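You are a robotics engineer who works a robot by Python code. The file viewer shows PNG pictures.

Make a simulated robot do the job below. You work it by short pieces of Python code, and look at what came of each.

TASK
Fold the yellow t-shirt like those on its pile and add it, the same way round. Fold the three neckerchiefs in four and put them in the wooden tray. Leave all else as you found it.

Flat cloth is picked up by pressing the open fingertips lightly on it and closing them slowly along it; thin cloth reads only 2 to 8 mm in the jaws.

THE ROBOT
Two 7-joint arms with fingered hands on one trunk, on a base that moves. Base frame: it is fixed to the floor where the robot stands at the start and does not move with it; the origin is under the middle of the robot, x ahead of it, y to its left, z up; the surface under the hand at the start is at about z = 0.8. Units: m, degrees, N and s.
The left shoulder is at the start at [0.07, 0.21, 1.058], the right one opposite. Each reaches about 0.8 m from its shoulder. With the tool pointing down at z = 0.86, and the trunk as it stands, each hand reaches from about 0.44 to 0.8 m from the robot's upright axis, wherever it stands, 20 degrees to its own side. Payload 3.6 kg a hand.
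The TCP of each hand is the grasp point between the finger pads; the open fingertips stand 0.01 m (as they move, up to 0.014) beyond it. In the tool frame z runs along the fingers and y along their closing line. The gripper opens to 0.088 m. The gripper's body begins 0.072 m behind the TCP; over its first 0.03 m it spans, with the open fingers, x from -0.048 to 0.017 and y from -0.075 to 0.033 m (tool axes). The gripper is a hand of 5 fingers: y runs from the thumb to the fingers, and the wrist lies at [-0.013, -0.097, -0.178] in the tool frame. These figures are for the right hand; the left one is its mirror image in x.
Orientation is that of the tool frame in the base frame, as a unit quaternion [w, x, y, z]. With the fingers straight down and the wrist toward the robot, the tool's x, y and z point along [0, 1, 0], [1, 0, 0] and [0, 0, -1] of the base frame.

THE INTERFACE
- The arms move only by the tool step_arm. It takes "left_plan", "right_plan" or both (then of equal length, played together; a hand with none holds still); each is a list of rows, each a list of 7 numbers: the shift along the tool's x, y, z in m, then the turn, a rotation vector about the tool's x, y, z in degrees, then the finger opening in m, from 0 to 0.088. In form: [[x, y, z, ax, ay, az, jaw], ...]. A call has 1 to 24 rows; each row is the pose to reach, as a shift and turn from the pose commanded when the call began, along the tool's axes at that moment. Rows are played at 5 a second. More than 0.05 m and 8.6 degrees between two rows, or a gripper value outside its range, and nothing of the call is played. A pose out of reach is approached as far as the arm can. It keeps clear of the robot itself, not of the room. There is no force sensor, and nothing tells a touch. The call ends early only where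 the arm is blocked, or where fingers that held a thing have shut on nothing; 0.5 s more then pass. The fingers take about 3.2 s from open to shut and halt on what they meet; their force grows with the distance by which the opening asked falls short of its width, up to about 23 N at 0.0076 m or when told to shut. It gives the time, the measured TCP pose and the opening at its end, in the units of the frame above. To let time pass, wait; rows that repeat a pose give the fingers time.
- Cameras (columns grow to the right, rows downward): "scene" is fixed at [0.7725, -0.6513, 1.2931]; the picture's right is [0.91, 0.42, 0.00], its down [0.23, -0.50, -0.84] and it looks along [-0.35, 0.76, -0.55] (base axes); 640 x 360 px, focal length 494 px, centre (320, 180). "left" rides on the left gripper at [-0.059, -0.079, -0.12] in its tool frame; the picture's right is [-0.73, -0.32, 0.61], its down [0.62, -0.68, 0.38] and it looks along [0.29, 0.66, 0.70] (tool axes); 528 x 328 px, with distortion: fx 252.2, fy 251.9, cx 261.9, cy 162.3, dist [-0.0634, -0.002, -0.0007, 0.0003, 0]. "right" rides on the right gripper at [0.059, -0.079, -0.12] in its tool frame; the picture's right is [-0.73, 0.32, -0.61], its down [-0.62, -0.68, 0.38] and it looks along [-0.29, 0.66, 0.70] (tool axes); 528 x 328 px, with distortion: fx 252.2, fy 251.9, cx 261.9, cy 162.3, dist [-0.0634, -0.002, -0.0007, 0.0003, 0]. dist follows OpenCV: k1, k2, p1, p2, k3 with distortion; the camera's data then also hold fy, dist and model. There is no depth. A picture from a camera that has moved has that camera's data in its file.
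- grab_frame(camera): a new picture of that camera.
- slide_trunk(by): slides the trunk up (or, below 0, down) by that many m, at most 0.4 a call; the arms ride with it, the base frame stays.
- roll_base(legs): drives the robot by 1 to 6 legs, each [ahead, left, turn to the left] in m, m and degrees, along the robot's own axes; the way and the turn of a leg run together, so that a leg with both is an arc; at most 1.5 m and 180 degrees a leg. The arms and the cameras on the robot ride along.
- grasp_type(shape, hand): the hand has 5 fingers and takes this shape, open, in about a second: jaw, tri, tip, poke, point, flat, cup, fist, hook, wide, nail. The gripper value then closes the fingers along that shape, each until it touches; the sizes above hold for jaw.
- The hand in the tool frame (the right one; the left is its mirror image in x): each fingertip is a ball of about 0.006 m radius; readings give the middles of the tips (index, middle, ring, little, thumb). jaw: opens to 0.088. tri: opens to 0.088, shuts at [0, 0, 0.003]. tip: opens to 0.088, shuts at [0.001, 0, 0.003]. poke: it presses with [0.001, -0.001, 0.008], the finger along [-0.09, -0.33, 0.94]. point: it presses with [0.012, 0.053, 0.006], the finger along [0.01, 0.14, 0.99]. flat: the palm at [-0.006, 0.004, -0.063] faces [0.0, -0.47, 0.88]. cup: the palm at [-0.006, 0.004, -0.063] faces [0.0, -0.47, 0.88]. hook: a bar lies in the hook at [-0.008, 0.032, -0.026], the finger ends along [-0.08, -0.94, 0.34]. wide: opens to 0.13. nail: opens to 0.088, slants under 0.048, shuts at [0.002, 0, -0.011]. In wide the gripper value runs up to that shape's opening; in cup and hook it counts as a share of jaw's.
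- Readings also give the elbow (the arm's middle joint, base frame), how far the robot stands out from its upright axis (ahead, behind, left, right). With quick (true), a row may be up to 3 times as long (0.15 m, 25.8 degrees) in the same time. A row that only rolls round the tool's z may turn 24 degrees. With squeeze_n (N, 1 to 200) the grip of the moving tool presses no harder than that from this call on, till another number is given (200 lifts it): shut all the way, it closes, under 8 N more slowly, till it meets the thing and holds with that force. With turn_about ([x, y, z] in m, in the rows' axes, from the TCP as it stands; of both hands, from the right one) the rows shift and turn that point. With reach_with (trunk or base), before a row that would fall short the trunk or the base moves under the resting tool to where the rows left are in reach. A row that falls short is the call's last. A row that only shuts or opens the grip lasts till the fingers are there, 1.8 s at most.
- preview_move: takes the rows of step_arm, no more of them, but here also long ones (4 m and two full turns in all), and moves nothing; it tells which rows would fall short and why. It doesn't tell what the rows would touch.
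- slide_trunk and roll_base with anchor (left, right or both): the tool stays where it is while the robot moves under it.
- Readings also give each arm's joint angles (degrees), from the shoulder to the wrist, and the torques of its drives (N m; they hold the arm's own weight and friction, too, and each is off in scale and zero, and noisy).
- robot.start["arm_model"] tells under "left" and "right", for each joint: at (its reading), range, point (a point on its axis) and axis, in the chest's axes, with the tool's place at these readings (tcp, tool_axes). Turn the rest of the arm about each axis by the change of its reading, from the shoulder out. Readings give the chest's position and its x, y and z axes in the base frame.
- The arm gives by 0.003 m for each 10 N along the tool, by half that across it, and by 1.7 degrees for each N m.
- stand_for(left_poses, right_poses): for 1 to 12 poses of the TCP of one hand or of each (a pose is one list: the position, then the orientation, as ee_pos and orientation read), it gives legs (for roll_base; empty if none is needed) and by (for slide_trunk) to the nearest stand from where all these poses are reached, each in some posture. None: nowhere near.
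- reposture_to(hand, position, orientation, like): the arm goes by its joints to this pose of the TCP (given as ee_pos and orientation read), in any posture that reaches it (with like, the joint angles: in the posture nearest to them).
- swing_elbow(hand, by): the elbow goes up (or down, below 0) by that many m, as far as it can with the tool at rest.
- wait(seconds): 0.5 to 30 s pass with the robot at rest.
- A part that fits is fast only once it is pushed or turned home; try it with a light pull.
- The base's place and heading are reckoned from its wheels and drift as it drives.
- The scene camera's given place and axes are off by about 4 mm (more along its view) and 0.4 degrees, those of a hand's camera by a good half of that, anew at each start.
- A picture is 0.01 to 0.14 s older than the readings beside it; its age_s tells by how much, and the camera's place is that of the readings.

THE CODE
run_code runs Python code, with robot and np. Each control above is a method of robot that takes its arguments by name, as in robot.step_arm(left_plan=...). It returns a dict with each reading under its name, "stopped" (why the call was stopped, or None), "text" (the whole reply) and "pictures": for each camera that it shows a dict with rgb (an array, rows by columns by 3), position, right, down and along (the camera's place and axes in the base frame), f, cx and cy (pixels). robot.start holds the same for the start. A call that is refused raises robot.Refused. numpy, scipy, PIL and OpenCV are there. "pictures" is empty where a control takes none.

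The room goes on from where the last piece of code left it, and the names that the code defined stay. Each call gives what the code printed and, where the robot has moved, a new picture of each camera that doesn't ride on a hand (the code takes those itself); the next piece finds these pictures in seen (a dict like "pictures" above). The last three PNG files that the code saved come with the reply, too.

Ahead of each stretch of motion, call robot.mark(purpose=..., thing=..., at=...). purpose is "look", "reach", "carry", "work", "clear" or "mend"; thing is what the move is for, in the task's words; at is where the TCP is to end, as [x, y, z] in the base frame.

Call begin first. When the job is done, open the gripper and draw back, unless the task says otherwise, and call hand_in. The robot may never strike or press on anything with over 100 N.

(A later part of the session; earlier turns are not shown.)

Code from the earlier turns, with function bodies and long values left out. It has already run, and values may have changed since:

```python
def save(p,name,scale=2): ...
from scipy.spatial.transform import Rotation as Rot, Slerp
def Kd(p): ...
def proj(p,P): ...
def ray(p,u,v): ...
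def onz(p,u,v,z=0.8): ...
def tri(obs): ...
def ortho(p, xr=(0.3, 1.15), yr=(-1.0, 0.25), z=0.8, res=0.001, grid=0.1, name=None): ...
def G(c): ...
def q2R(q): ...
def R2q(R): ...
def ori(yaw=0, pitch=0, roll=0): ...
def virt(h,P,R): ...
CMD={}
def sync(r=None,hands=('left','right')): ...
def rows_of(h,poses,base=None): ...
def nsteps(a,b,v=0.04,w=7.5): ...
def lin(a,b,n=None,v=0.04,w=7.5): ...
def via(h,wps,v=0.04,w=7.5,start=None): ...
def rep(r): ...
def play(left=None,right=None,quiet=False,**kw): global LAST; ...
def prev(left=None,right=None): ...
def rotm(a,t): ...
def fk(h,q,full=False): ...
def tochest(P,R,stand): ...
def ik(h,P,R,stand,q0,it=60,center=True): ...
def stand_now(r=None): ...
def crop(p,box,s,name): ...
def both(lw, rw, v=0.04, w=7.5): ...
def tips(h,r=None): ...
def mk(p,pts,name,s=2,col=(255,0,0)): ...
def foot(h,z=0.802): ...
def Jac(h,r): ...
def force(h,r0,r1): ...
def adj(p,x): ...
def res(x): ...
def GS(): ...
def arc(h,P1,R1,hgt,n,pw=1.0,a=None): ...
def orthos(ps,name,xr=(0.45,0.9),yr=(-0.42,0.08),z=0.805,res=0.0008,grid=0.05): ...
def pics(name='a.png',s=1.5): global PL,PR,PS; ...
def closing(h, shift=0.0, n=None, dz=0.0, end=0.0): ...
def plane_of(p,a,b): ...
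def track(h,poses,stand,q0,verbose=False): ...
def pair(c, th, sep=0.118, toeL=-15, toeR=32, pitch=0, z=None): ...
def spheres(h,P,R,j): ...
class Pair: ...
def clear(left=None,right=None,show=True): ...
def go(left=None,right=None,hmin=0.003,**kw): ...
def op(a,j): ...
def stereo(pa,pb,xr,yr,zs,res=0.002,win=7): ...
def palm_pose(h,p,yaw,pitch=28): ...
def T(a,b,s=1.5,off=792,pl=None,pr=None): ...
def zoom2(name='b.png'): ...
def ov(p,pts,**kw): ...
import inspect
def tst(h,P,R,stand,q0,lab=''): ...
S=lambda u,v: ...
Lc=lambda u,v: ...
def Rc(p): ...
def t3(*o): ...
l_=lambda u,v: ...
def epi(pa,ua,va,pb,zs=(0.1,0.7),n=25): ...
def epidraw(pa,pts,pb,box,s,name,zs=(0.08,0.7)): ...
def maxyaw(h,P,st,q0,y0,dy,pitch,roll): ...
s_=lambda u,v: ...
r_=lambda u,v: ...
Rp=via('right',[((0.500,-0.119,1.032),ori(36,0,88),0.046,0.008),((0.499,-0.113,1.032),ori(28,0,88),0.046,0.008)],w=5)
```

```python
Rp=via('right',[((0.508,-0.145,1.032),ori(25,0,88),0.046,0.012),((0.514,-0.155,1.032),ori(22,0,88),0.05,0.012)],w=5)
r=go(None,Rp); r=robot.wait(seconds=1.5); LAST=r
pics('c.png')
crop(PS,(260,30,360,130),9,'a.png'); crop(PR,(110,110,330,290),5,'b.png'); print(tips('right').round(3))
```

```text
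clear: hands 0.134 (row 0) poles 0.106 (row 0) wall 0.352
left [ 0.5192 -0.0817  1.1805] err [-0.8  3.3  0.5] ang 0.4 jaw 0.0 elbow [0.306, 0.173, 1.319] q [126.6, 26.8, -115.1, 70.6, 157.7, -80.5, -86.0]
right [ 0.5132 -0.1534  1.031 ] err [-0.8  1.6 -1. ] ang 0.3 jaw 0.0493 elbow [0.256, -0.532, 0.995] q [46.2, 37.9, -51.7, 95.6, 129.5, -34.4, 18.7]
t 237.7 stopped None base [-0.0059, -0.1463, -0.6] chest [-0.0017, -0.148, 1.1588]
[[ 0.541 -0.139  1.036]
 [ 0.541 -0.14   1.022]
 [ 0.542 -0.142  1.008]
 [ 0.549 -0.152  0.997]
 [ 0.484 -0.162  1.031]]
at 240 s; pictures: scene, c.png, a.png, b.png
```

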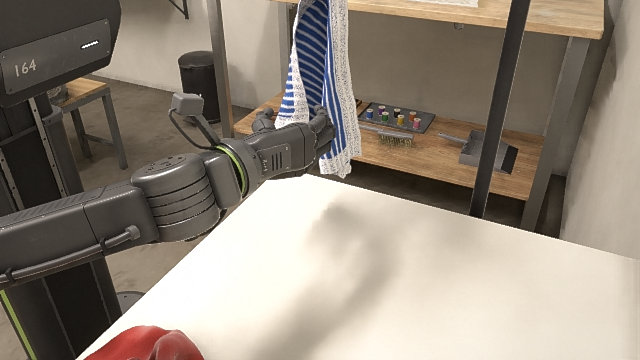

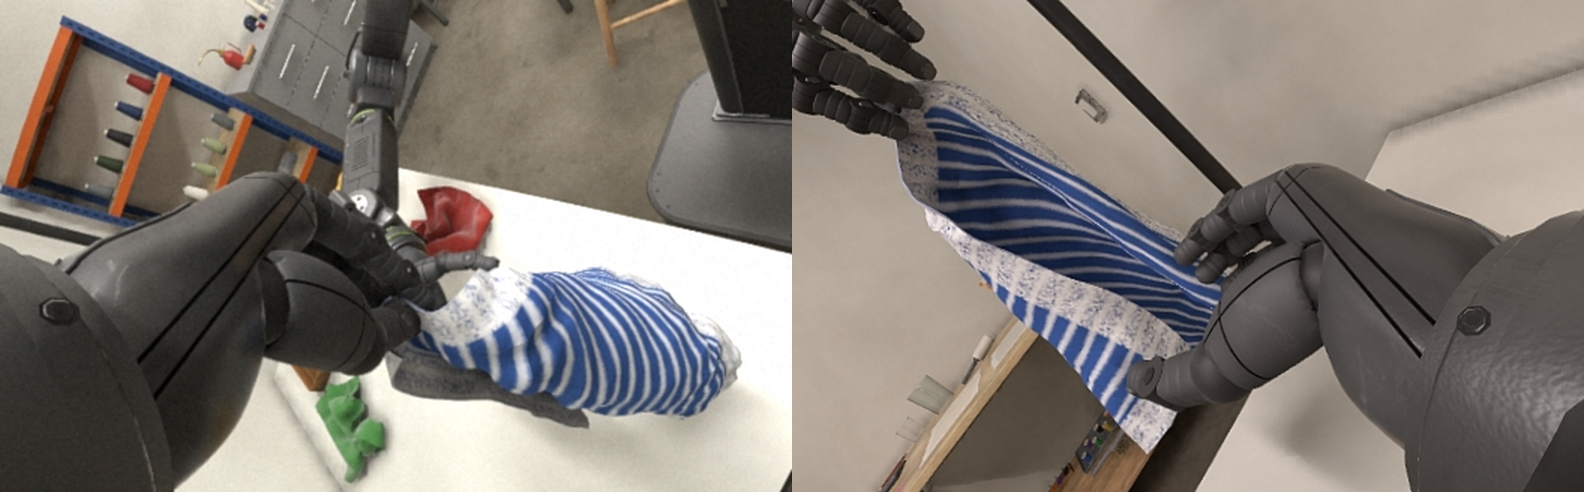

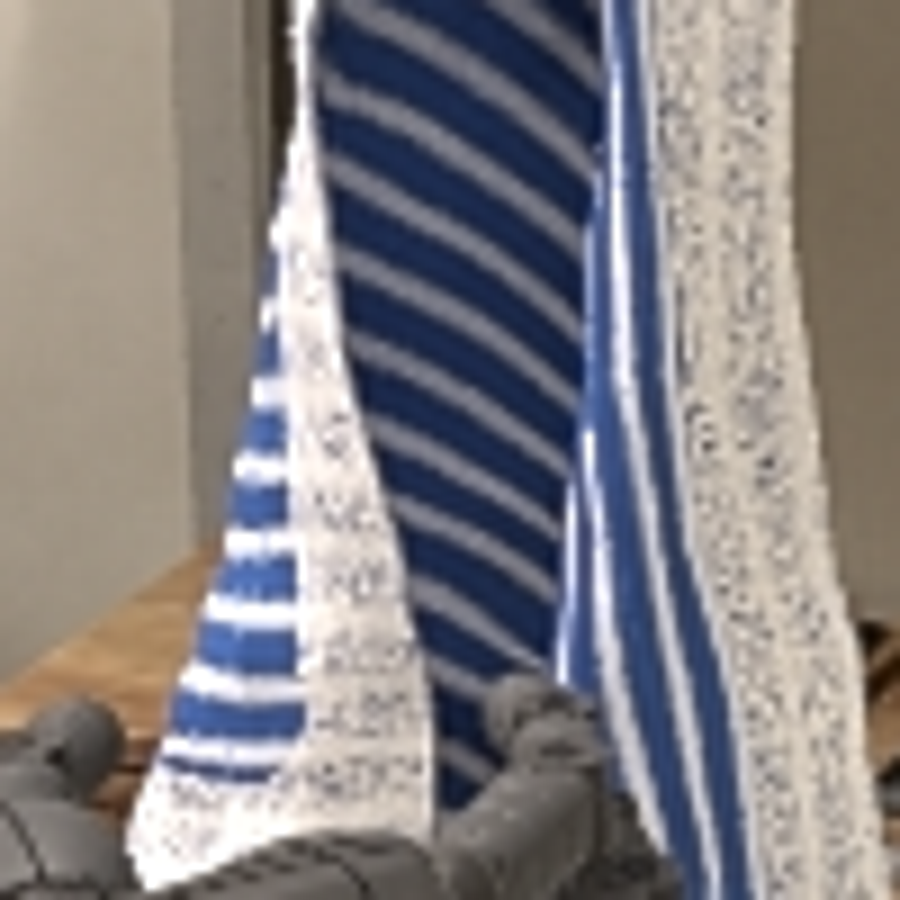

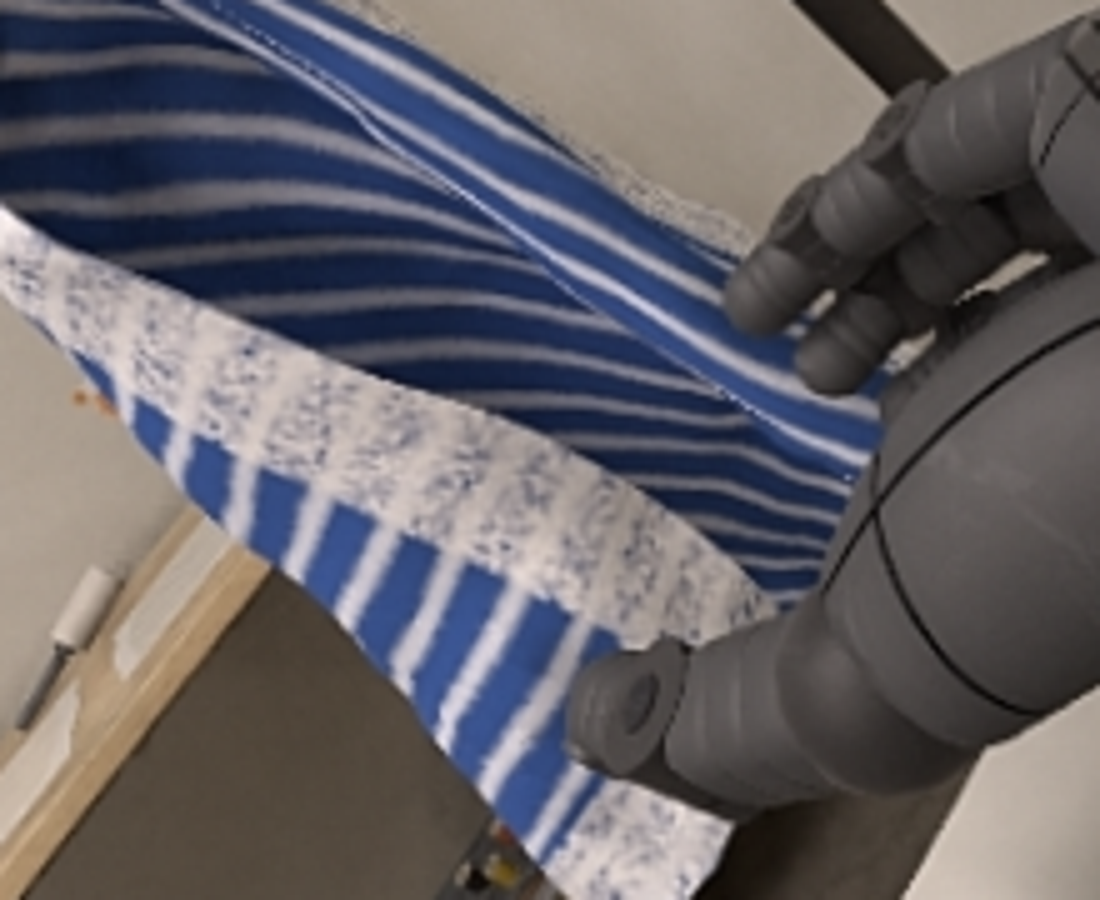

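```python
def curve3(pa,ca,pb,cb,n=200):
    # for points of curve ca in pa: best match on polyline cb in pb
    cb=np.array(cb,float); t=np.linspace(0,len(cb)-1,n); B=np.stack([np.interp(t,range(len(cb)),cb[:,k]) for k in (0,1)],1)
    out=[]
    for u,v in ca:
        res=[tri([(pa,u,v),(pb,*b)]) for b in B]; k=int(np.argmin([max(e) for X,e in res])); out.append((res[k][0].round(4),round(max(res[k][1]),4),k))
    return out
def cv(pts,x0,y0,s): return [(x0+(u+0.5)/s-0.5,y0+(v+0.5)/s-0.5) for u,v in pts]
eS=cv([(315,50),(340,300),(385,480),(412,600),(430,700),(435,820)],260,30,9)
eR=cv([(0,203),(200,298),(350,368),(480,408),(600,465),(700,533),(778,607)],110,110,5)
for o in curve3(PS,eS,PR,eR): print('edge',o)
fS=cv([(285,400),(290,500),(300,600),(303,700)],260,30,9)
fR=cv([(135,400),(245,460),(385,520),(510,580),(615,635)],110,110,5)
for o in curve3(PS,fS,PR,fR): print('field',o)
dS=cv([(600,150),(585,350),(568,500),(557,650)],260,30,9)
dR=cv([(150,0),(365,130),(540,265),(720,400),(850,487)],110,110,5)
for o in curve3(PS,dS,PR,dR): print('Dfold',o)
print(PR['position'], proj(PS,tips('right')[0])*9-np.array([260,30])*9, (proj(PR,tips('right')[0])-110)*5)
```

```text
edge (array([ 0.4942, -0.1159,  1.1166]), 0.0, 4)
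edge (array([ 0.5007, -0.1222,  1.0847]), 0.0001, 49)
edge (array([ 0.508 , -0.1234,  1.06  ]), 0.0001, 94)
edge (array([ 0.512 , -0.1232,  1.0427]), 0.0001, 125)
edge (array([ 0.5139, -0.1214,  1.0268]), 0.0, 152)
edge (array([ 0.5137, -0.1194,  1.0066]), 0.0001, 187)
field (array([ 0.4882, -0.1157,  1.0658]), 0.0, 77)
field (array([ 0.4909, -0.1197,  1.0526]), 0.0001, 113)
field (array([ 0.4932, -0.1217,  1.0384]), 0.0001, 151)
field (array([ 0.4949, -0.1247,  1.0244]), 0.0, 194)
Dfold (array([ 0.5315, -0.1038,  1.1048]), 0.0001, 31)
Dfold (array([ 0.5325, -0.1101,  1.0786]), 0.0001, 71)
Dfold (array([ 0.5322, -0.1144,  1.0579]), 0.0001, 104)
Dfold (array([ 0.5324, -0.118 ,  1.0369]), 0.0001, 135)
[ 0.4849 -0.2926  1.0969] [[548.56446265 720.52664706]] [[771.05839106 313.29232979]]
at 240 s; pictures: none, as the robot has not moved
```

```python
robot.mark(purpose='reach',thing='blue neckerchief, second corner',at=[0.49,-0.105,1.035])
Rp=via('right',[((0.497,-0.152,1.098),ori(10,0,88),0.04,0.02),((0.493,-0.135,1.102),ori(10,0,88),0.04,0.009),((0.489,-0.104,1.102),ori(12,0,88),0.04,0.009)],w=5)
r=go(None,Rp)
pics('c.png')
crop(PS,(250,0,370,130),7,'a.png'); crop(PR,(110,110,330,290),5,'b.png'); print(tips('right').round(3))
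```

```text
clear: hands 0.062 (row 9) poles 0.106 (row 0) wall 0.352
left [ 0.5192 -0.0817  1.1806] err [-0.8  3.3  0.6] ang 0.4 jaw 0.0 elbow [0.306, 0.173, 1.319] q [126.6, 26.8, -115.1, 70.6, 157.7, -80.5, -86.0]
right [ 0.488  -0.1019  1.1017] err [-1.   2.1 -0.3] ang 0.2 jaw 0.0395 elbow [0.299, -0.555, 1.146] q [88.1, 44.0, -99.3, 113.9, 116.2, 9.0, 57.4]
t 243.2 stopped None base [-0.0059, -0.1463, -0.6] chest [-0.0017, -0.1479, 1.1588]
[[ 0.513 -0.093  1.107]
 [ 0.513 -0.094  1.093]
 [ 0.514 -0.096  1.079]
 [ 0.518 -0.107  1.066]
 [ 0.461 -0.105  1.102]]
at 244 s; pictures: scene, c.png, a.png, b.png
```

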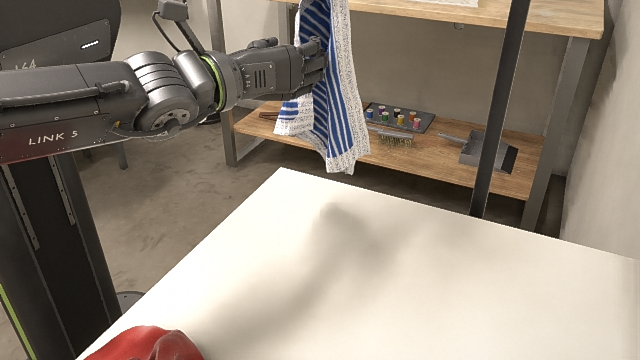

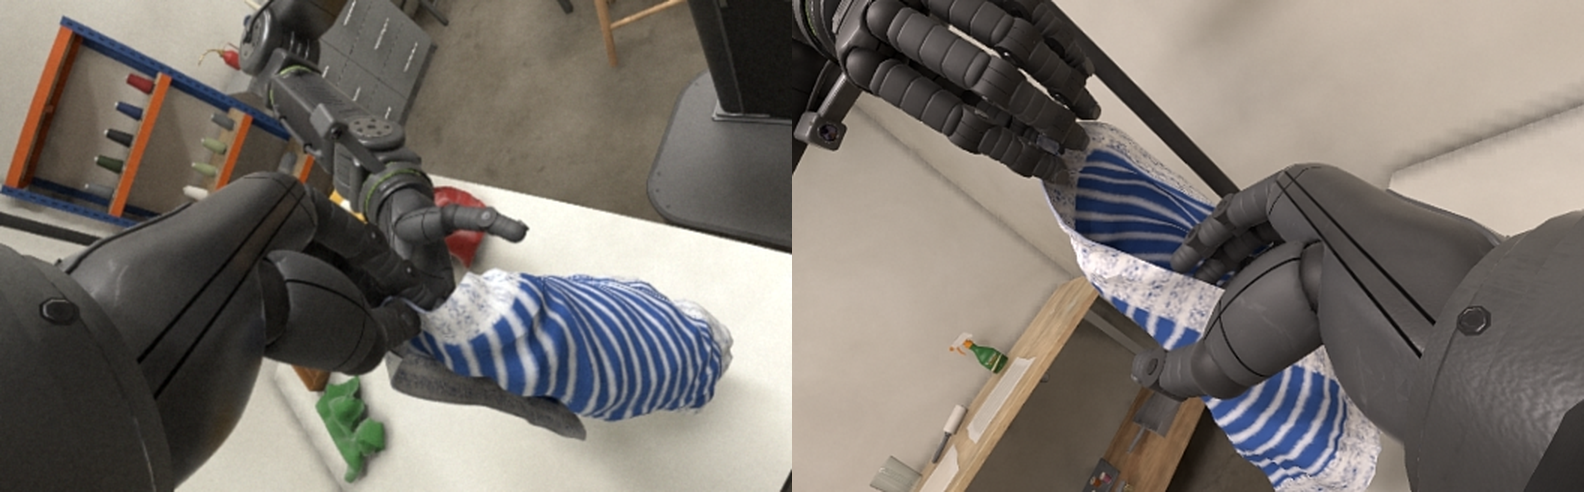

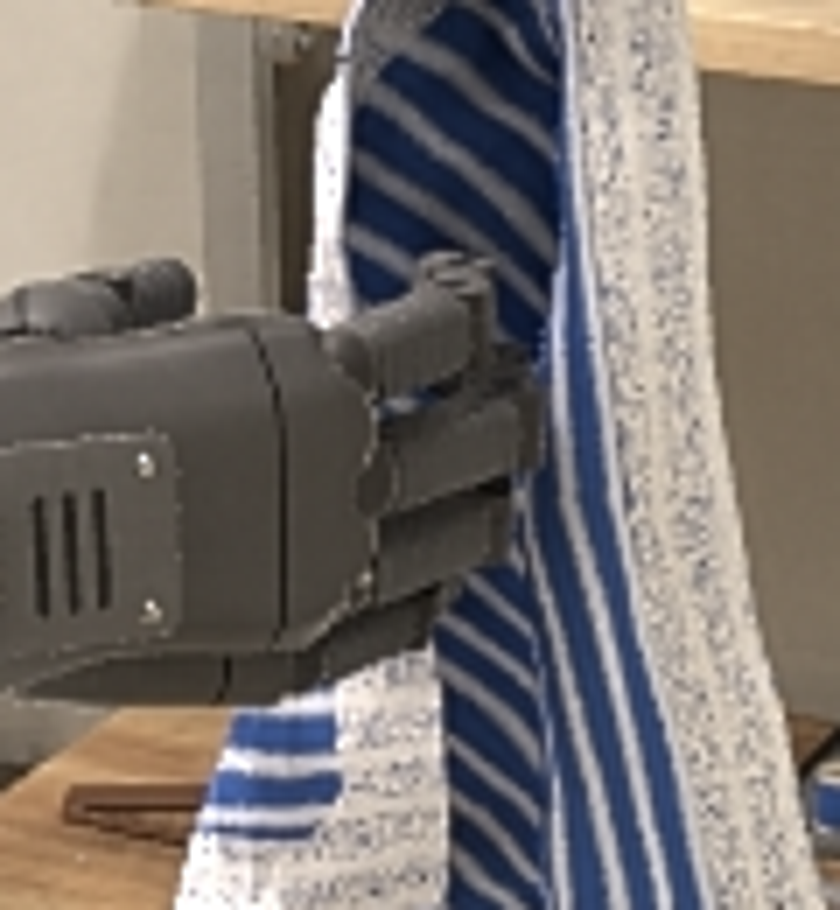

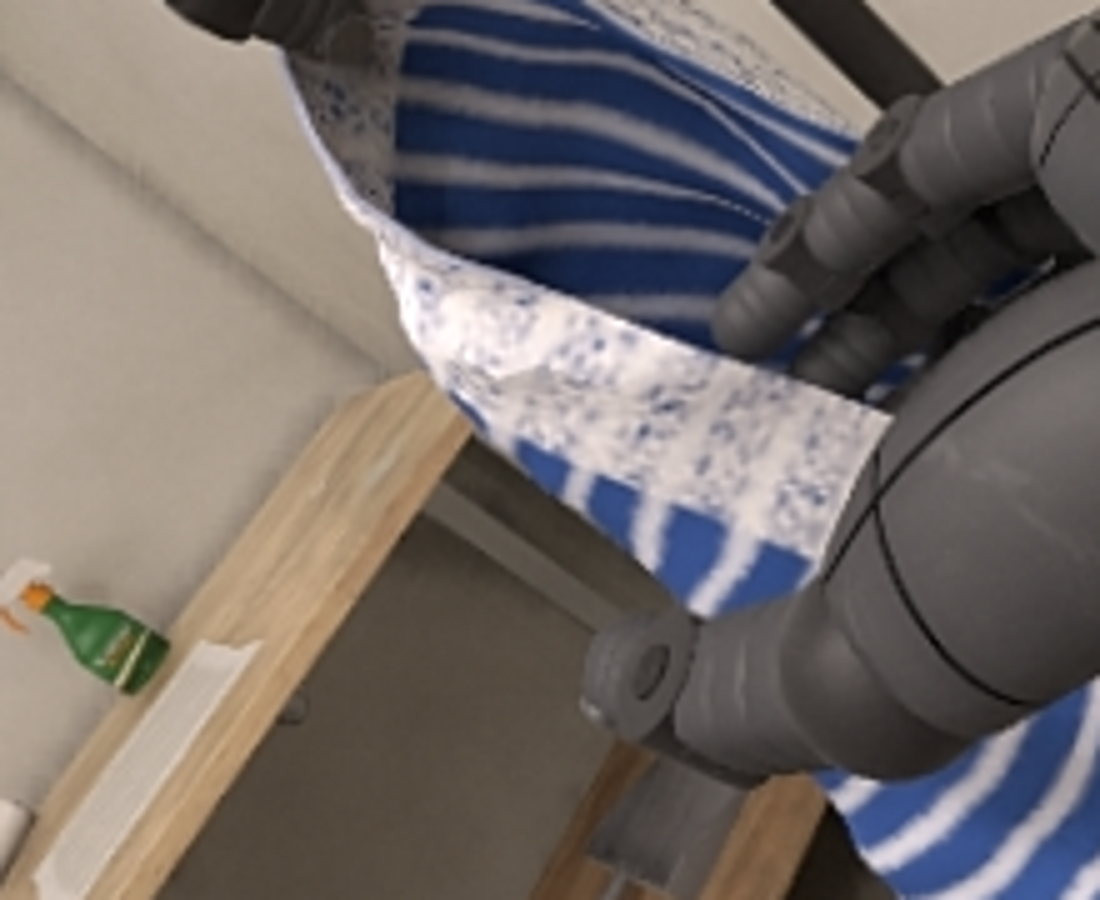

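```python
Rp=via('right',[((0.492,-0.106,1.099),ori(12,0,88),0.027,1),((0.495,-0.108,1.094),ori(12,0,88),0.018,1)],w=5)
P,R,j=CMD['right']
Rp=lin(CMD['right'],(np.array([0.495,-0.108,1.095]),ori(12,0,88),0.009),n=6)
Rp+=lin(Rp[-1],(np.array([0.500,-0.111,1.045]),ori(18,0,88),0.009),n=7)
r=go(None,Rp)
pics('c.png')
crop(PS,(250,20,370,150),7,'a.png'); crop(PR,(110,110,330,290),5,'b.png'); print(tips('right').round(3))
```

```text
clear: hands 0.064 (row 0) poles 0.106 (row 0) wall 0.352
left [ 0.5193 -0.0816  1.1805] err [-0.7  3.4  0.5] ang 0.4 jaw 0.0 elbow [0.306, 0.173, 1.319] q [126.6, 26.8, -115.1, 70.6, 157.7, -80.5, -86.0]
right [ 0.4984 -0.1089  1.0452] err [-1.6  2.1  0.2] ang 0.3 jaw 0.0091 elbow [0.267, -0.527, 1.002] q [49.7, 37.1, -58.8, 103.5, 115.4, -20.6, 34.9]
t 247.4 stopped None base [-0.0059, -0.1463, -0.6] chest [-0.0016, -0.1479, 1.1588]
[[ 0.507 -0.103  1.05 ]
 [ 0.507 -0.103  1.036]
 [ 0.508 -0.107  1.023]
 [ 0.515 -0.116  1.01 ]
 [ 0.487 -0.111  1.045]]
at 248 s; pictures: scene, c.png, a.png, b.png
```

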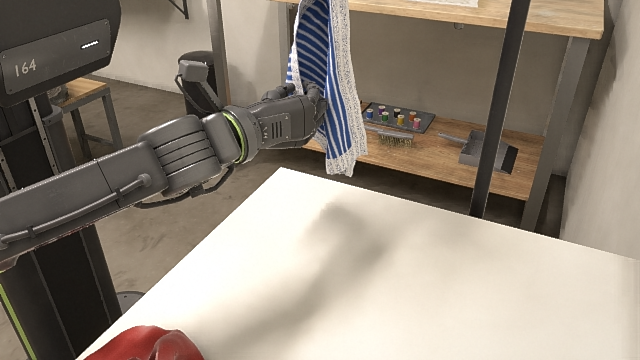

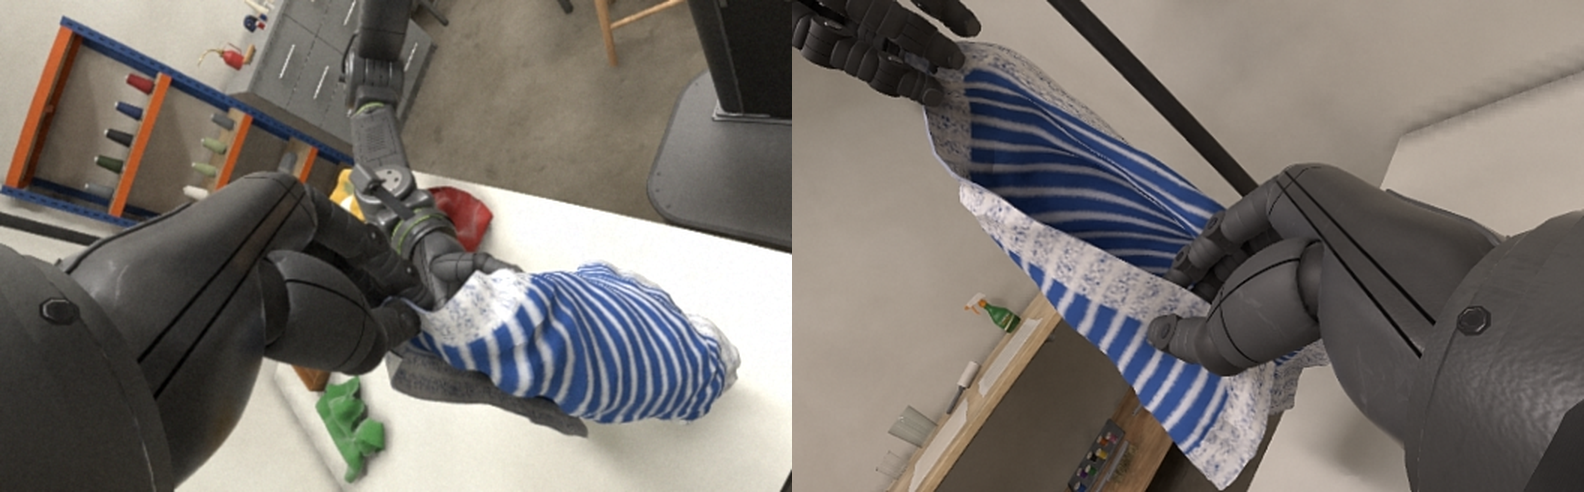

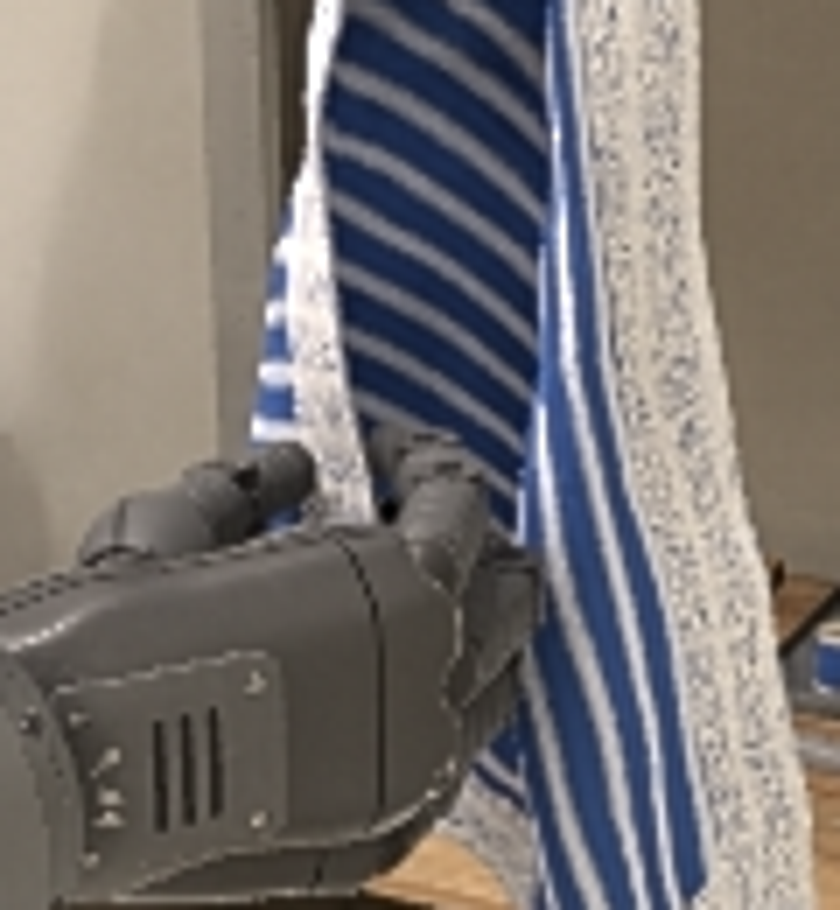

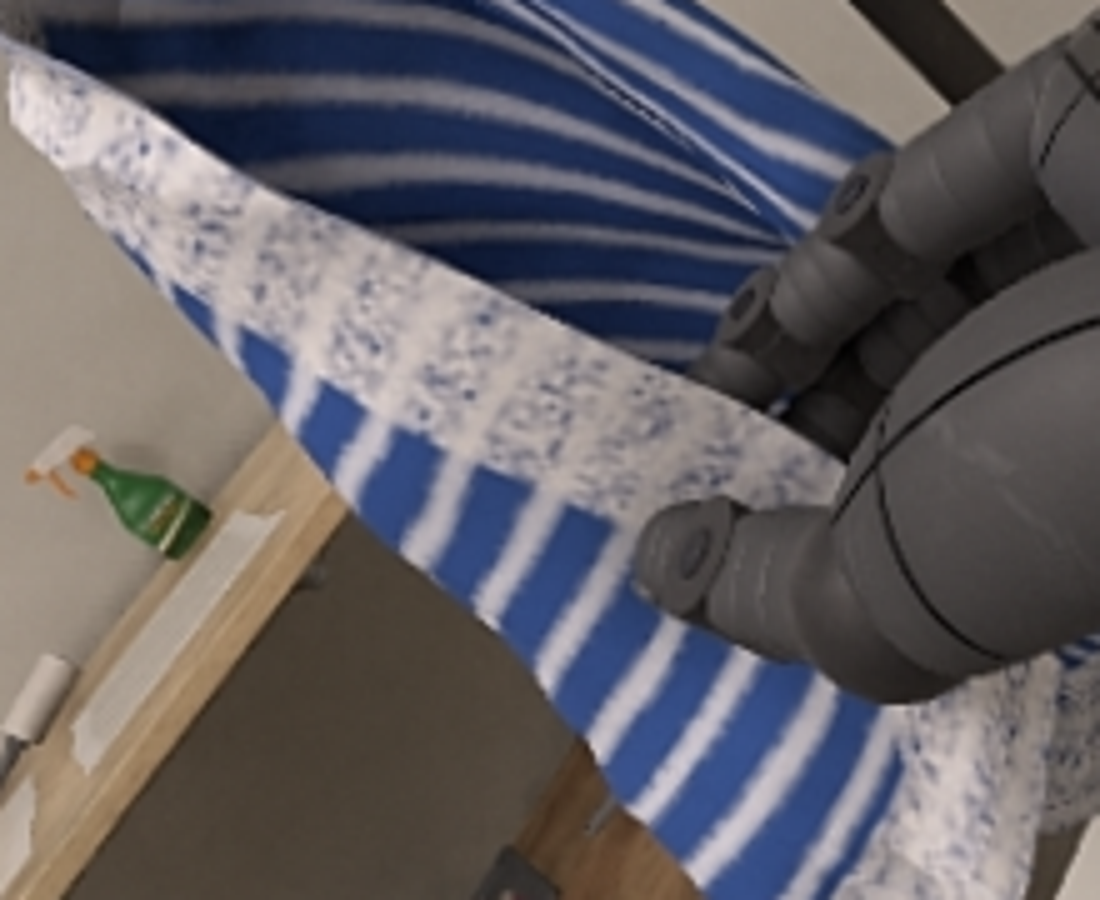

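```python
Rp=lin(CMD['right'],(np.array([0.501,-0.112,1.029]),ori(18,0,88),0.009),n=3)
Rp+=[(Rp[-1][0],Rp[-1][1],0.0)]*2
r=go(None,Rp)
pics('c.png'); crop(PR,(110,110,330,290),5,'b.png')
print(np.linalg.norm(np.array(r['left_ee_pos'])-r['right_ee_pos']))
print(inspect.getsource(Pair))
```

```text
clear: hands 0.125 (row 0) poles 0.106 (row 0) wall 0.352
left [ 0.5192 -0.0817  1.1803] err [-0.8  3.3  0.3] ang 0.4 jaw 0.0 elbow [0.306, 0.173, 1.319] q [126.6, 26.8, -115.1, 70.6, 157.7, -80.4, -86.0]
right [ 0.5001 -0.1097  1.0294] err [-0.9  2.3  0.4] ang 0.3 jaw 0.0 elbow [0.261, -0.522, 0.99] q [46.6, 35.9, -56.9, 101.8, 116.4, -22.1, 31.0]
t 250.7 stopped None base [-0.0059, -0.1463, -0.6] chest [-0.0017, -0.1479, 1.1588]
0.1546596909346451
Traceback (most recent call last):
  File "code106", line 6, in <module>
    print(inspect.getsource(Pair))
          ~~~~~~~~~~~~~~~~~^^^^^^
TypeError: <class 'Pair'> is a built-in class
at 251 s; pictures: scene, c.png, b.png
```

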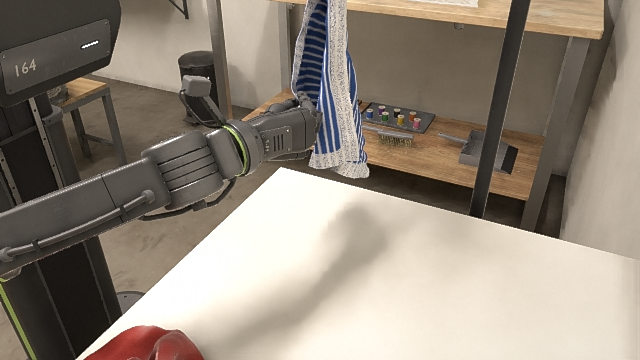

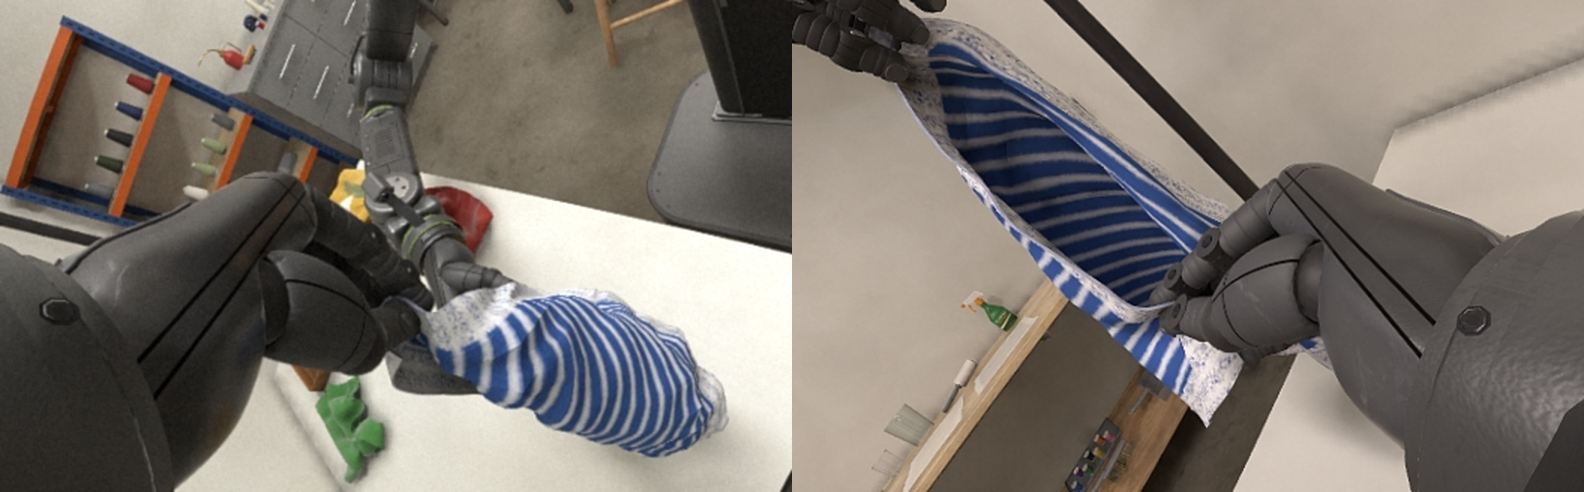

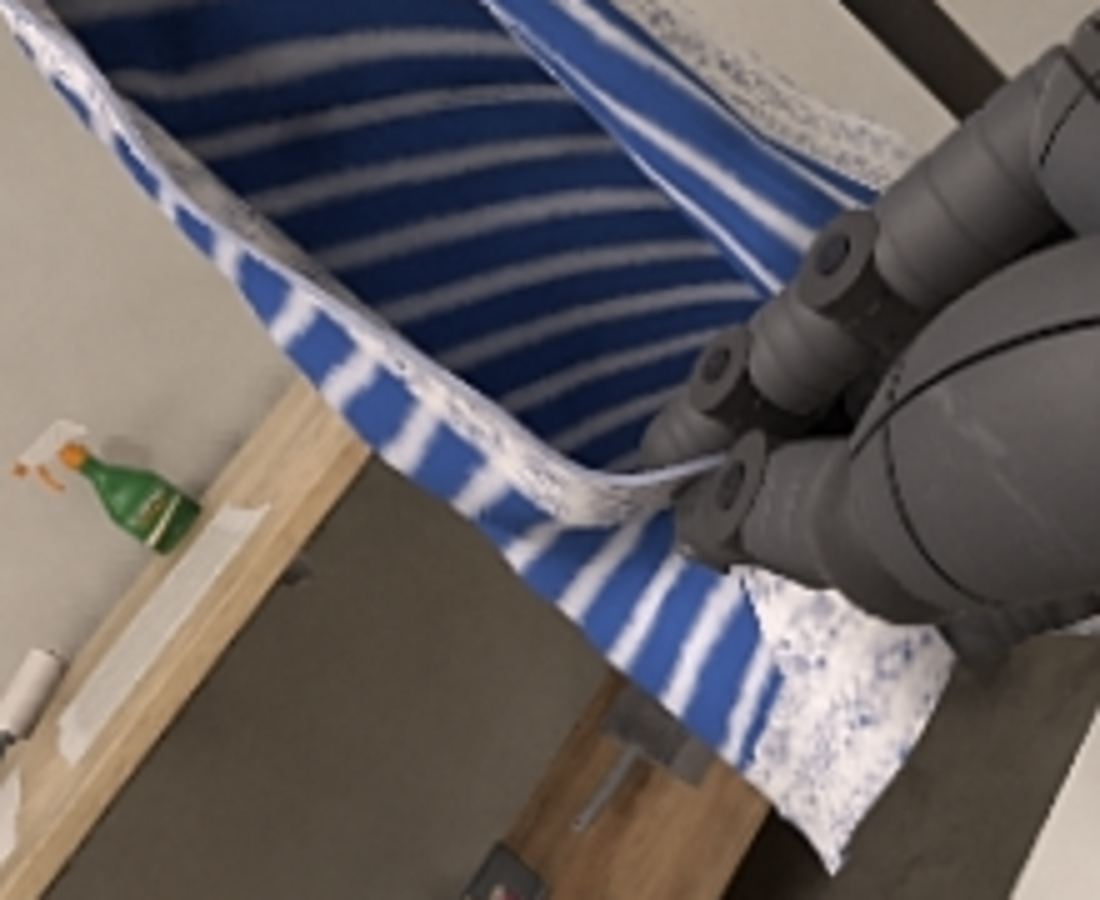

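```python
def pairpose(c,sep,pitch=0,toe=15,th=0,dz=0):
    c=np.array(c,float); u=np.array([-np.sin(np.radians(th)),np.cos(np.radians(th)),0])
    Rp_=Rot.from_euler('z',th,degrees=True)*Rot.from_euler('y',-pitch,degrees=True)
    return (c+u*sep/2+[0,0,dz/2],Rp_*ori(-toe,0,0),0.0),(c-u*sep/2-[0,0,dz/2],Rp_*ori(toe,0,0),0.0)
a,b=pairpose((0.5,0,1),0.16,35); print(a[1].apply([0,0,1]),a[1].apply([0,1,0]))
def spread_path(c1,sep1,toe=15,n=16,yawL=None):
    (Pa,Ra,_),(Pb,Rb,_)=CMD['left'],CMD['right']; la,rb=pairpose(c1,sep1,0,toe)
    c0=(Pa+Pb)/2; d0=Pa-Pb; s0=np.linalg.norm(d0); d0=d0/s0; d1=np.array([0,1.,0]); ax=np.cross(d0,d1); ang=np.arctan2(np.linalg.norm(ax),d0@d1); ax/=np.linalg.norm(ax)
    ra=(Ra.inv()*la[1]).as_rotvec(); rr=(Rb.inv()*rb[1]).as_rotvec(); L=[];Rr=[]
    for t in np.arange(1,n+1)/n:
        d=Rot.from_rotvec(ax*ang*t).apply(d0); s=s0+(sep1-s0)*t-0.008*np.sin(np.pi*t); c=c0+(np.array(c1)-c0)*t
        L.append((c+d*s/2,Ra*Rot.from_rotvec(ra*t),0.0)); Rr.append((c-d*s/2,Rb*Rot.from_rotvec(rr*t),0.0))
    return L,Rr
L,Rr=spread_path((0.48,-0.145,1.075),0.158)
clear(L,Rr)
st=stand_now(); qs={}
for h,pl in (('left',L),('right',Rr)):
    o=track(h,pl,st,LAST[h+'_joint angles']); qs[h]=o[-1][0]; print(h,o[-1][0].round(),min(x[3] for x in o),max(x[1] for x in o))
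for bx in (-0.04,-0.08):
  st2=(bx,-0.04,0,st[3]); print(bx)
  for c,p in [((0.42,-0.04,1.06),0),((0.53,-0.04,0.94),0),((0.63,-0.04,0.85),-5),((0.54,-0.04,0.91),15),((0.43,-0.04,0.815),35)]:
    a,b=pairpose(c,0.16,p); tst('left',a[0],a[1],st2,qs['left'],'p%d'%p); clear([a],[b])
  for p in (45,60): tst('left',(0.48,0.068,0.80),ori(-88,p),st2,[40,45,-60,60,140,-75,-110],'edge')
```

```text
[ 0.57357644  0.         -0.81915204] [ 0.79124012 -0.25881905  0.55403229]
clear: hands 0.032 (row 15) poles 0.117 (row 0) wall 0.367
left [ 120.   42. -106.  120.   77.  -67.   69.] 0.0 7.889463458523774e-05
right [ 120.   40. -106.  119.   77.  -66.   69.] 14.77936972295565 1.3425481804420854e-05
-0.04
p0 left [0.42 0.04 1.06] [ 120.   42. -107.  125.   74.  -67.   74.] e0.000 a0.0 m14
clear: hands 0.034 (row 0) poles 0.256 (row 0) wall 0.509
p0 left [0.53 0.04 0.94] [ 90.  36. -98. 101.  57. -61.  61.] e0.000 a0.0 m20
clear: hands 0.034 (row 0) poles 0.148 (row 0) wall 0.399
p-5 left [0.63 0.04 0.85] [ 74.  18. -84.  58.  61. -54.  31.] e0.000 a0.0 m27
clear: hands 0.034 (row 0) poles 0.048 (row 0) wall 0.292
p15 left [0.54 0.04 0.91] [ 74.  38. -89. 107.  27. -62.  68.] e0.000 a0.0 m19
clear: hands 0.034 (row 0) poles 0.150 (row 0) wall 0.399
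p35 left [0.43  0.04  0.815] [  9.  33. -52. 120. -33. -55.  57.] e0.000 a0.0 m24
clear: hands 0.034 (row 0) poles 0.267 (row 0) wall 0.519
edge left [0.48  0.068 0.8  ] [  35.   27.  -37.   56.  127.  -76. -101.] e0.000 a0.0 m5
edge left [0.48  0.068 0.8  ] [  43.   28.  -64.   41.  164.  -81. -121.] e0.004 a0.9 m0
-0.08
p0 left [0.42 0.04 1.06] [ 116.   40. -106.  117.   75.  -65.   68.] e0.000 a0.0 m16
clear: hands 0.034 (row 0) poles 0.256 (row 0) wall 0.509
p0 left [0.53 0.04 0.94] [ 88.  32. -95.  90.  60. -59.  53.] e0.000 a0.0 m22
clear: hands 0.034 (row 0) poles 0.148 (row 0) wall 0.399
p-5 left [0.63 0.04 0.85] [ 74.   7. -77.  34.  66. -51.  14.] e0.000 a0.0 m30
clear: hands 0.034 (row 0) poles 0.048 (row 0) wall 0.292
p15 left [0.54 0.04 0.91] [ 73.  34. -86.  97.  30. -58.  61.] e0.000 a0.0 m23
clear: hands 0.034 (row 0) poles 0.150 (row 0) wall 0.399
p35 left [0.43  0.04  0.815] [ 20.  34. -58. 113. -29. -55.  62.] e0.000 a0.0 m26
clear: hands 0.034 (row 0) poles 0.267 (row 0) wall 0.519
edge left [0.48  0.068 0.8  ] [  48.   21.  -47.   34.  134.  -81. -109.] e0.000 a0.0 m0
edge left [0.48  0.068 0.8  ] [  48.   24.  -65.   34.  164.  -81. -120.] e0.018 a3.6 m0
at 251 s; pictures: none, as the robot has not moved
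```

```python
robot.mark(purpose='work',thing='blue neckerchief',at=[0.44,-0.04,1.075])
r=go(L,Rr)
r=robot.roll_base(legs=[[-0.04,0.108,0.3]]); LAST=r; sync(); rep(r)
pics('c.png'); save(PS,'a.png',2)
```

```text
clear: hands 0.032 (row 15) poles 0.117 (row 0) wall 0.367
left [ 0.4793 -0.063   1.0751] err [-0.7  3.   0.1] ang 0.3 jaw 0.0 elbow [0.259, 0.225, 1.336] q [137.0, 37.2, -124.9, 121.6, 83.0, -53.0, 71.9]
right [ 0.4794 -0.2213  1.0755] err [-0.6  2.7  0.5] ang 0.3 jaw 0.0 elbow [0.297, -0.536, 1.247] q [111.2, 39.8, -95.0, 119.3, 74.2, -74.1, 68.0]
t 255.1 stopped None base [-0.0059, -0.1463, -0.6] chest [-0.0021, -0.1479, 1.1577]
left [0.4415 0.0482 1.0755] err [0. 0. 0.] ang 0.0 jaw 0.0 elbow [0.221, 0.334, 1.336] q [137.0, 37.2, -124.9, 121.6, 83.0, -53.0, 71.9]
right [ 0.4414 -0.1104  1.0761] err [0. 0. 0.] ang 0.0 jaw 0.0 elbow [0.261, -0.428, 1.247] q [111.2, 39.9, -95.0, 119.4, 74.2, -74.1, 68.0]
t 256.8 stopped None base [-0.0382, -0.0435, -0.6] chest [-0.0398, -0.0379, 1.1577]
at 257 s; pictures: scene, c.png, a.png
```

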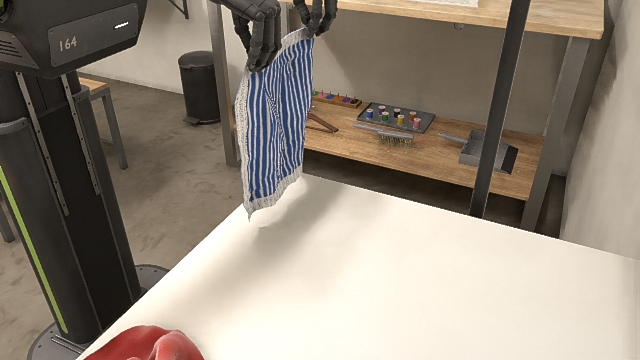

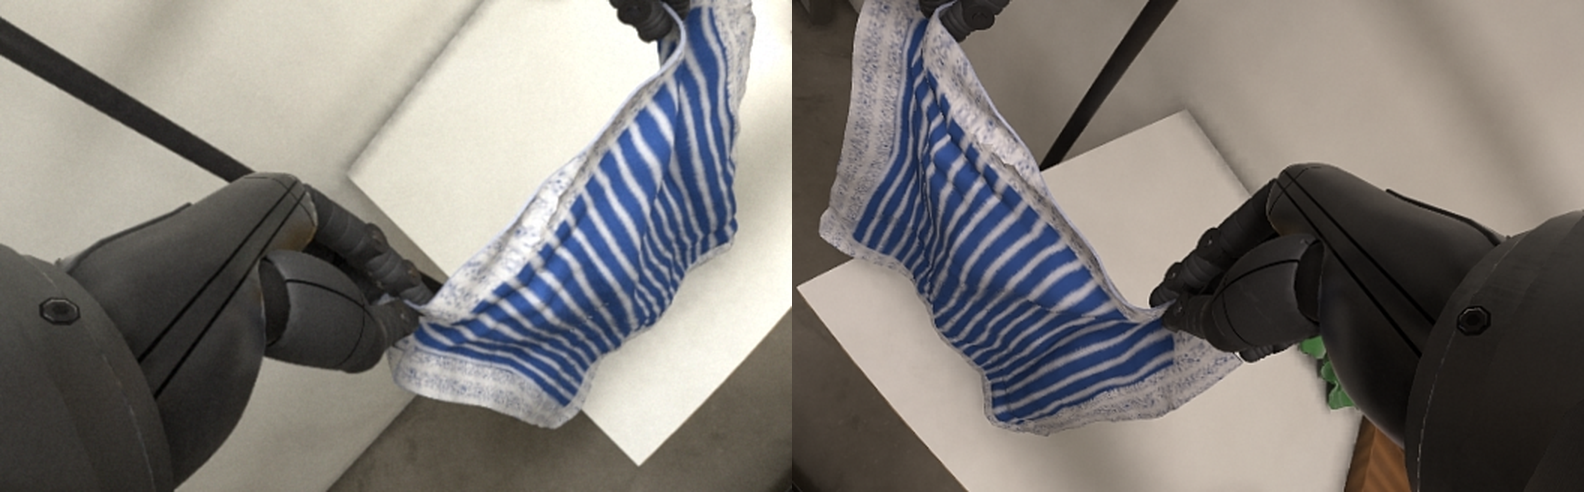

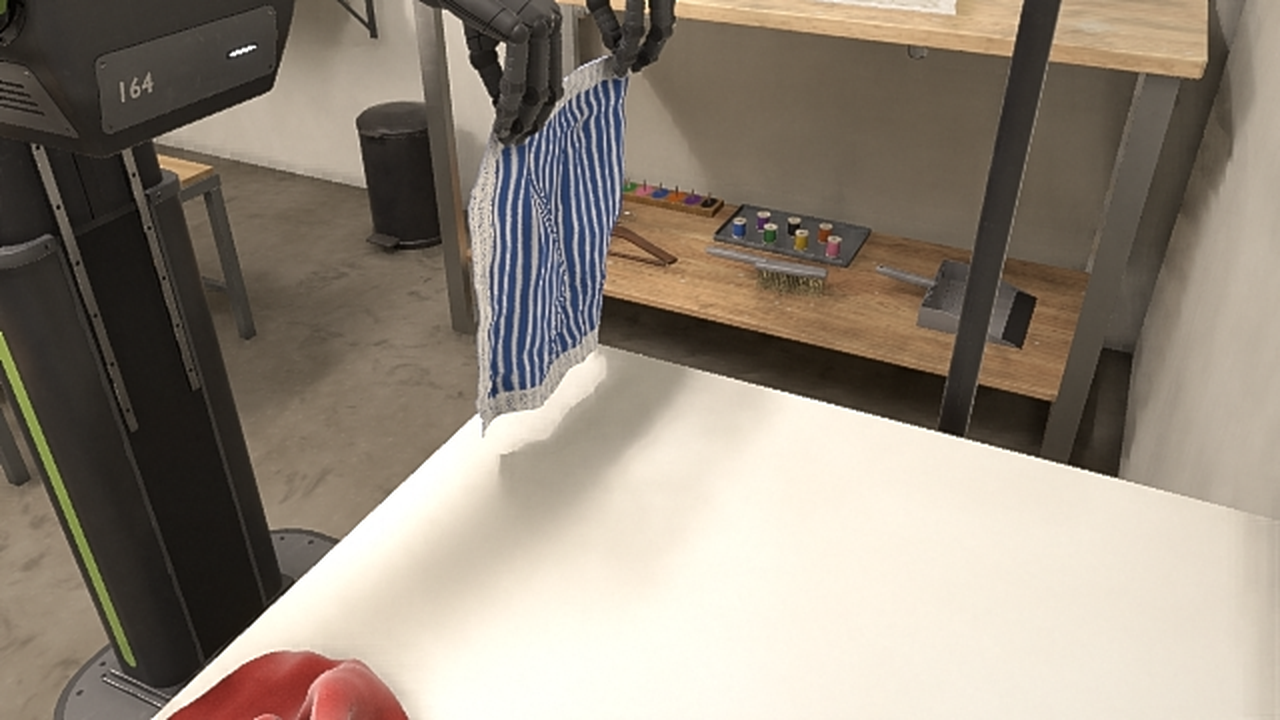

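```python
pics('c.png')
def fk_tips(): return {h:tips(h).round(4) for h in('left','right')}
print('table corner',onz(PL,639/1.5,466/1.5),onz(PR,(797-792)/1.5,287/1.5),onz(PS,281,168))
print('table left edge',onz(PL,583/1.5,410/1.5),onz(PL,349/1.5,178/1.5),onz(PR,(1187-792)/1.5,110/1.5),onz(PR,(1050-792)/1.5,168/1.5),onz(PS,470,216))
print('hem R',t3((PS,484/2,435/2),(PR,(1043-792)/1.5,435/1.5)))
print('hem L',T((555,428),(820,237)))
print('field', T((565,405),(853,245)), T((730,238),(1000,420)))
print(proj(PS,np.vstack([tips('left')[:3],tips('right')[:3]])).round(1))
crop(PS,(220,0,350,100),7,'a.png')
```

```text
table corner [0.36770538 0.06002398 0.8       ] [0.37399237 0.05889762 0.8       ] [0.36960663 0.05605826 0.8       ]
table left edge [0.42682867 0.05851378 0.8       ] [0.95829183 0.04580343 0.8       ] [0.98251198 0.0406845  0.8       ] [0.64793675 0.05194904 0.8       ] [0.72844196 0.05694436 0.8       ]
hem R (array([ 0.4276, -0.1628,  0.8486]), 0.0024)
hem L (array([0.4152, 0.0777, 0.8379]), 0.0115)
field (array([0.4276, 0.0611, 0.8293]), 0.0073) (array([ 0.4189, -0.1271,  0.8393]), 0.0034)
[[312.7  33.4]
 [320.7  31.7]
 [323.4  27.2]
 [263.3  60.5]
 [260.9  65.6]
 [255.7  66.2]]
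at 260 s; pictures: c.png, a.png
```

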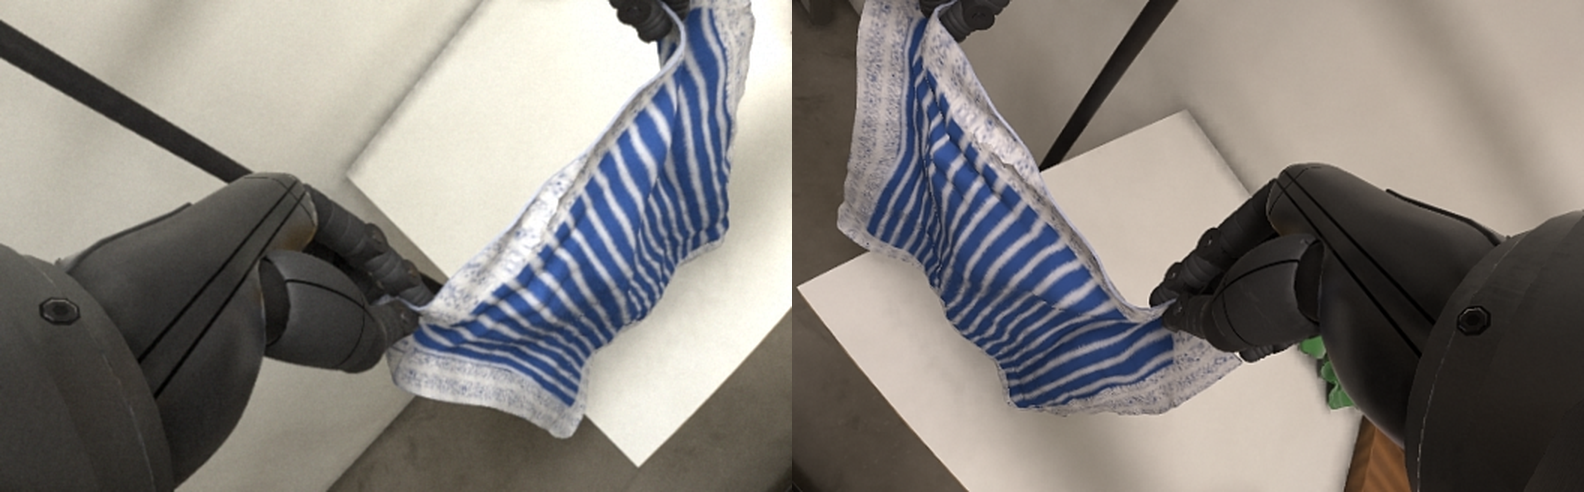

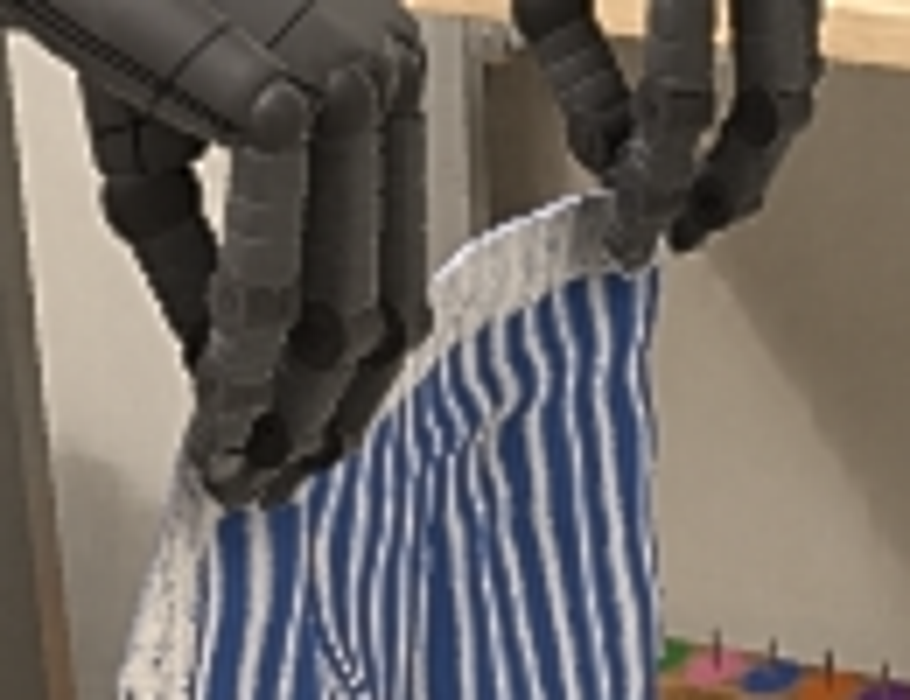

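```python
from scipy.interpolate import PchipInterpolator
def pairpath(keys,toe=15,v=0.025,w=6.0,th=0):
    # keys: (x,y,z,sep,pitch); starts from present pair
    (Pa,Ra,_),(Pb,Rb,_)=CMD['left'],CMD['right']; c=(Pa+Pb)/2
    za=Ra.apply([0,0,1]); p0=np.degrees(np.arctan2(za[0],-za[2]))
    K=np.array([[*c,np.linalg.norm(Pa-Pb),p0]]+[list(k) for k in keys])
    d=np.maximum(np.linalg.norm(np.diff(K[:,:3],axis=0),axis=1)/v,np.abs(np.diff(K[:,4]))/w); d=np.maximum(d,0.3); s=np.concatenate([[0],np.cumsum(d)])
    f=PchipInterpolator(s,K,axis=0); n=int(np.ceil(s[-1]))+1; L=[];Rr=[]
    for t in np.arange(1,n+1)/n:
        tt=0.65*t+0.35*(1-np.cos(np.pi*t))/2
        k=f(tt*s[-1]); a,b=pairpose(k[:3],k[3],k[4],toe,th); L.append(a); Rr.append(b)
    return L,Rr
robot.mark(purpose='work',thing='blue neckerchief',at=[0.645,-0.044,0.865])
L,Rr=pairpath([(0.45,-0.044,1.05,0.168,0),(0.49,-0.044,1.0,0.168,0),(0.56,-0.044,0.92,0.168,0),(0.61,-0.044,0.88,0.168,0),(0.645,-0.044,0.865,0.168,0)],v=0.022)
r=go(L,Rr); pics('c.png'); save(PS,'a.png',2)
```

```text
clear: hands 0.038 (row 0) poles 0.041 (row 14) wall 0.284
left [0.6454 0.0376 0.864 ] err [ 0.4 -2.4 -1. ] ang 0.3 jaw 0.0 elbow [0.332, 0.231, 1.161] q [93.7, 16.6, -122.2, 62.5, 80.4, -33.5, 45.6]
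right [ 0.6462 -0.1288  0.8649] err [ 1.2 -0.8 -0.1] ang 0.3 jaw 0.0 elbow [0.321, -0.33, 1.123] q [84.9, 19.5, -103.8, 61.2, 69.9, -42.1, 39.0]
t 264.2 stopped None base [-0.0382, -0.0434, -0.6] chest [-0.0376, -0.0394, 1.1569]
at 264 s; pictures: scene, c.png, a.png
```

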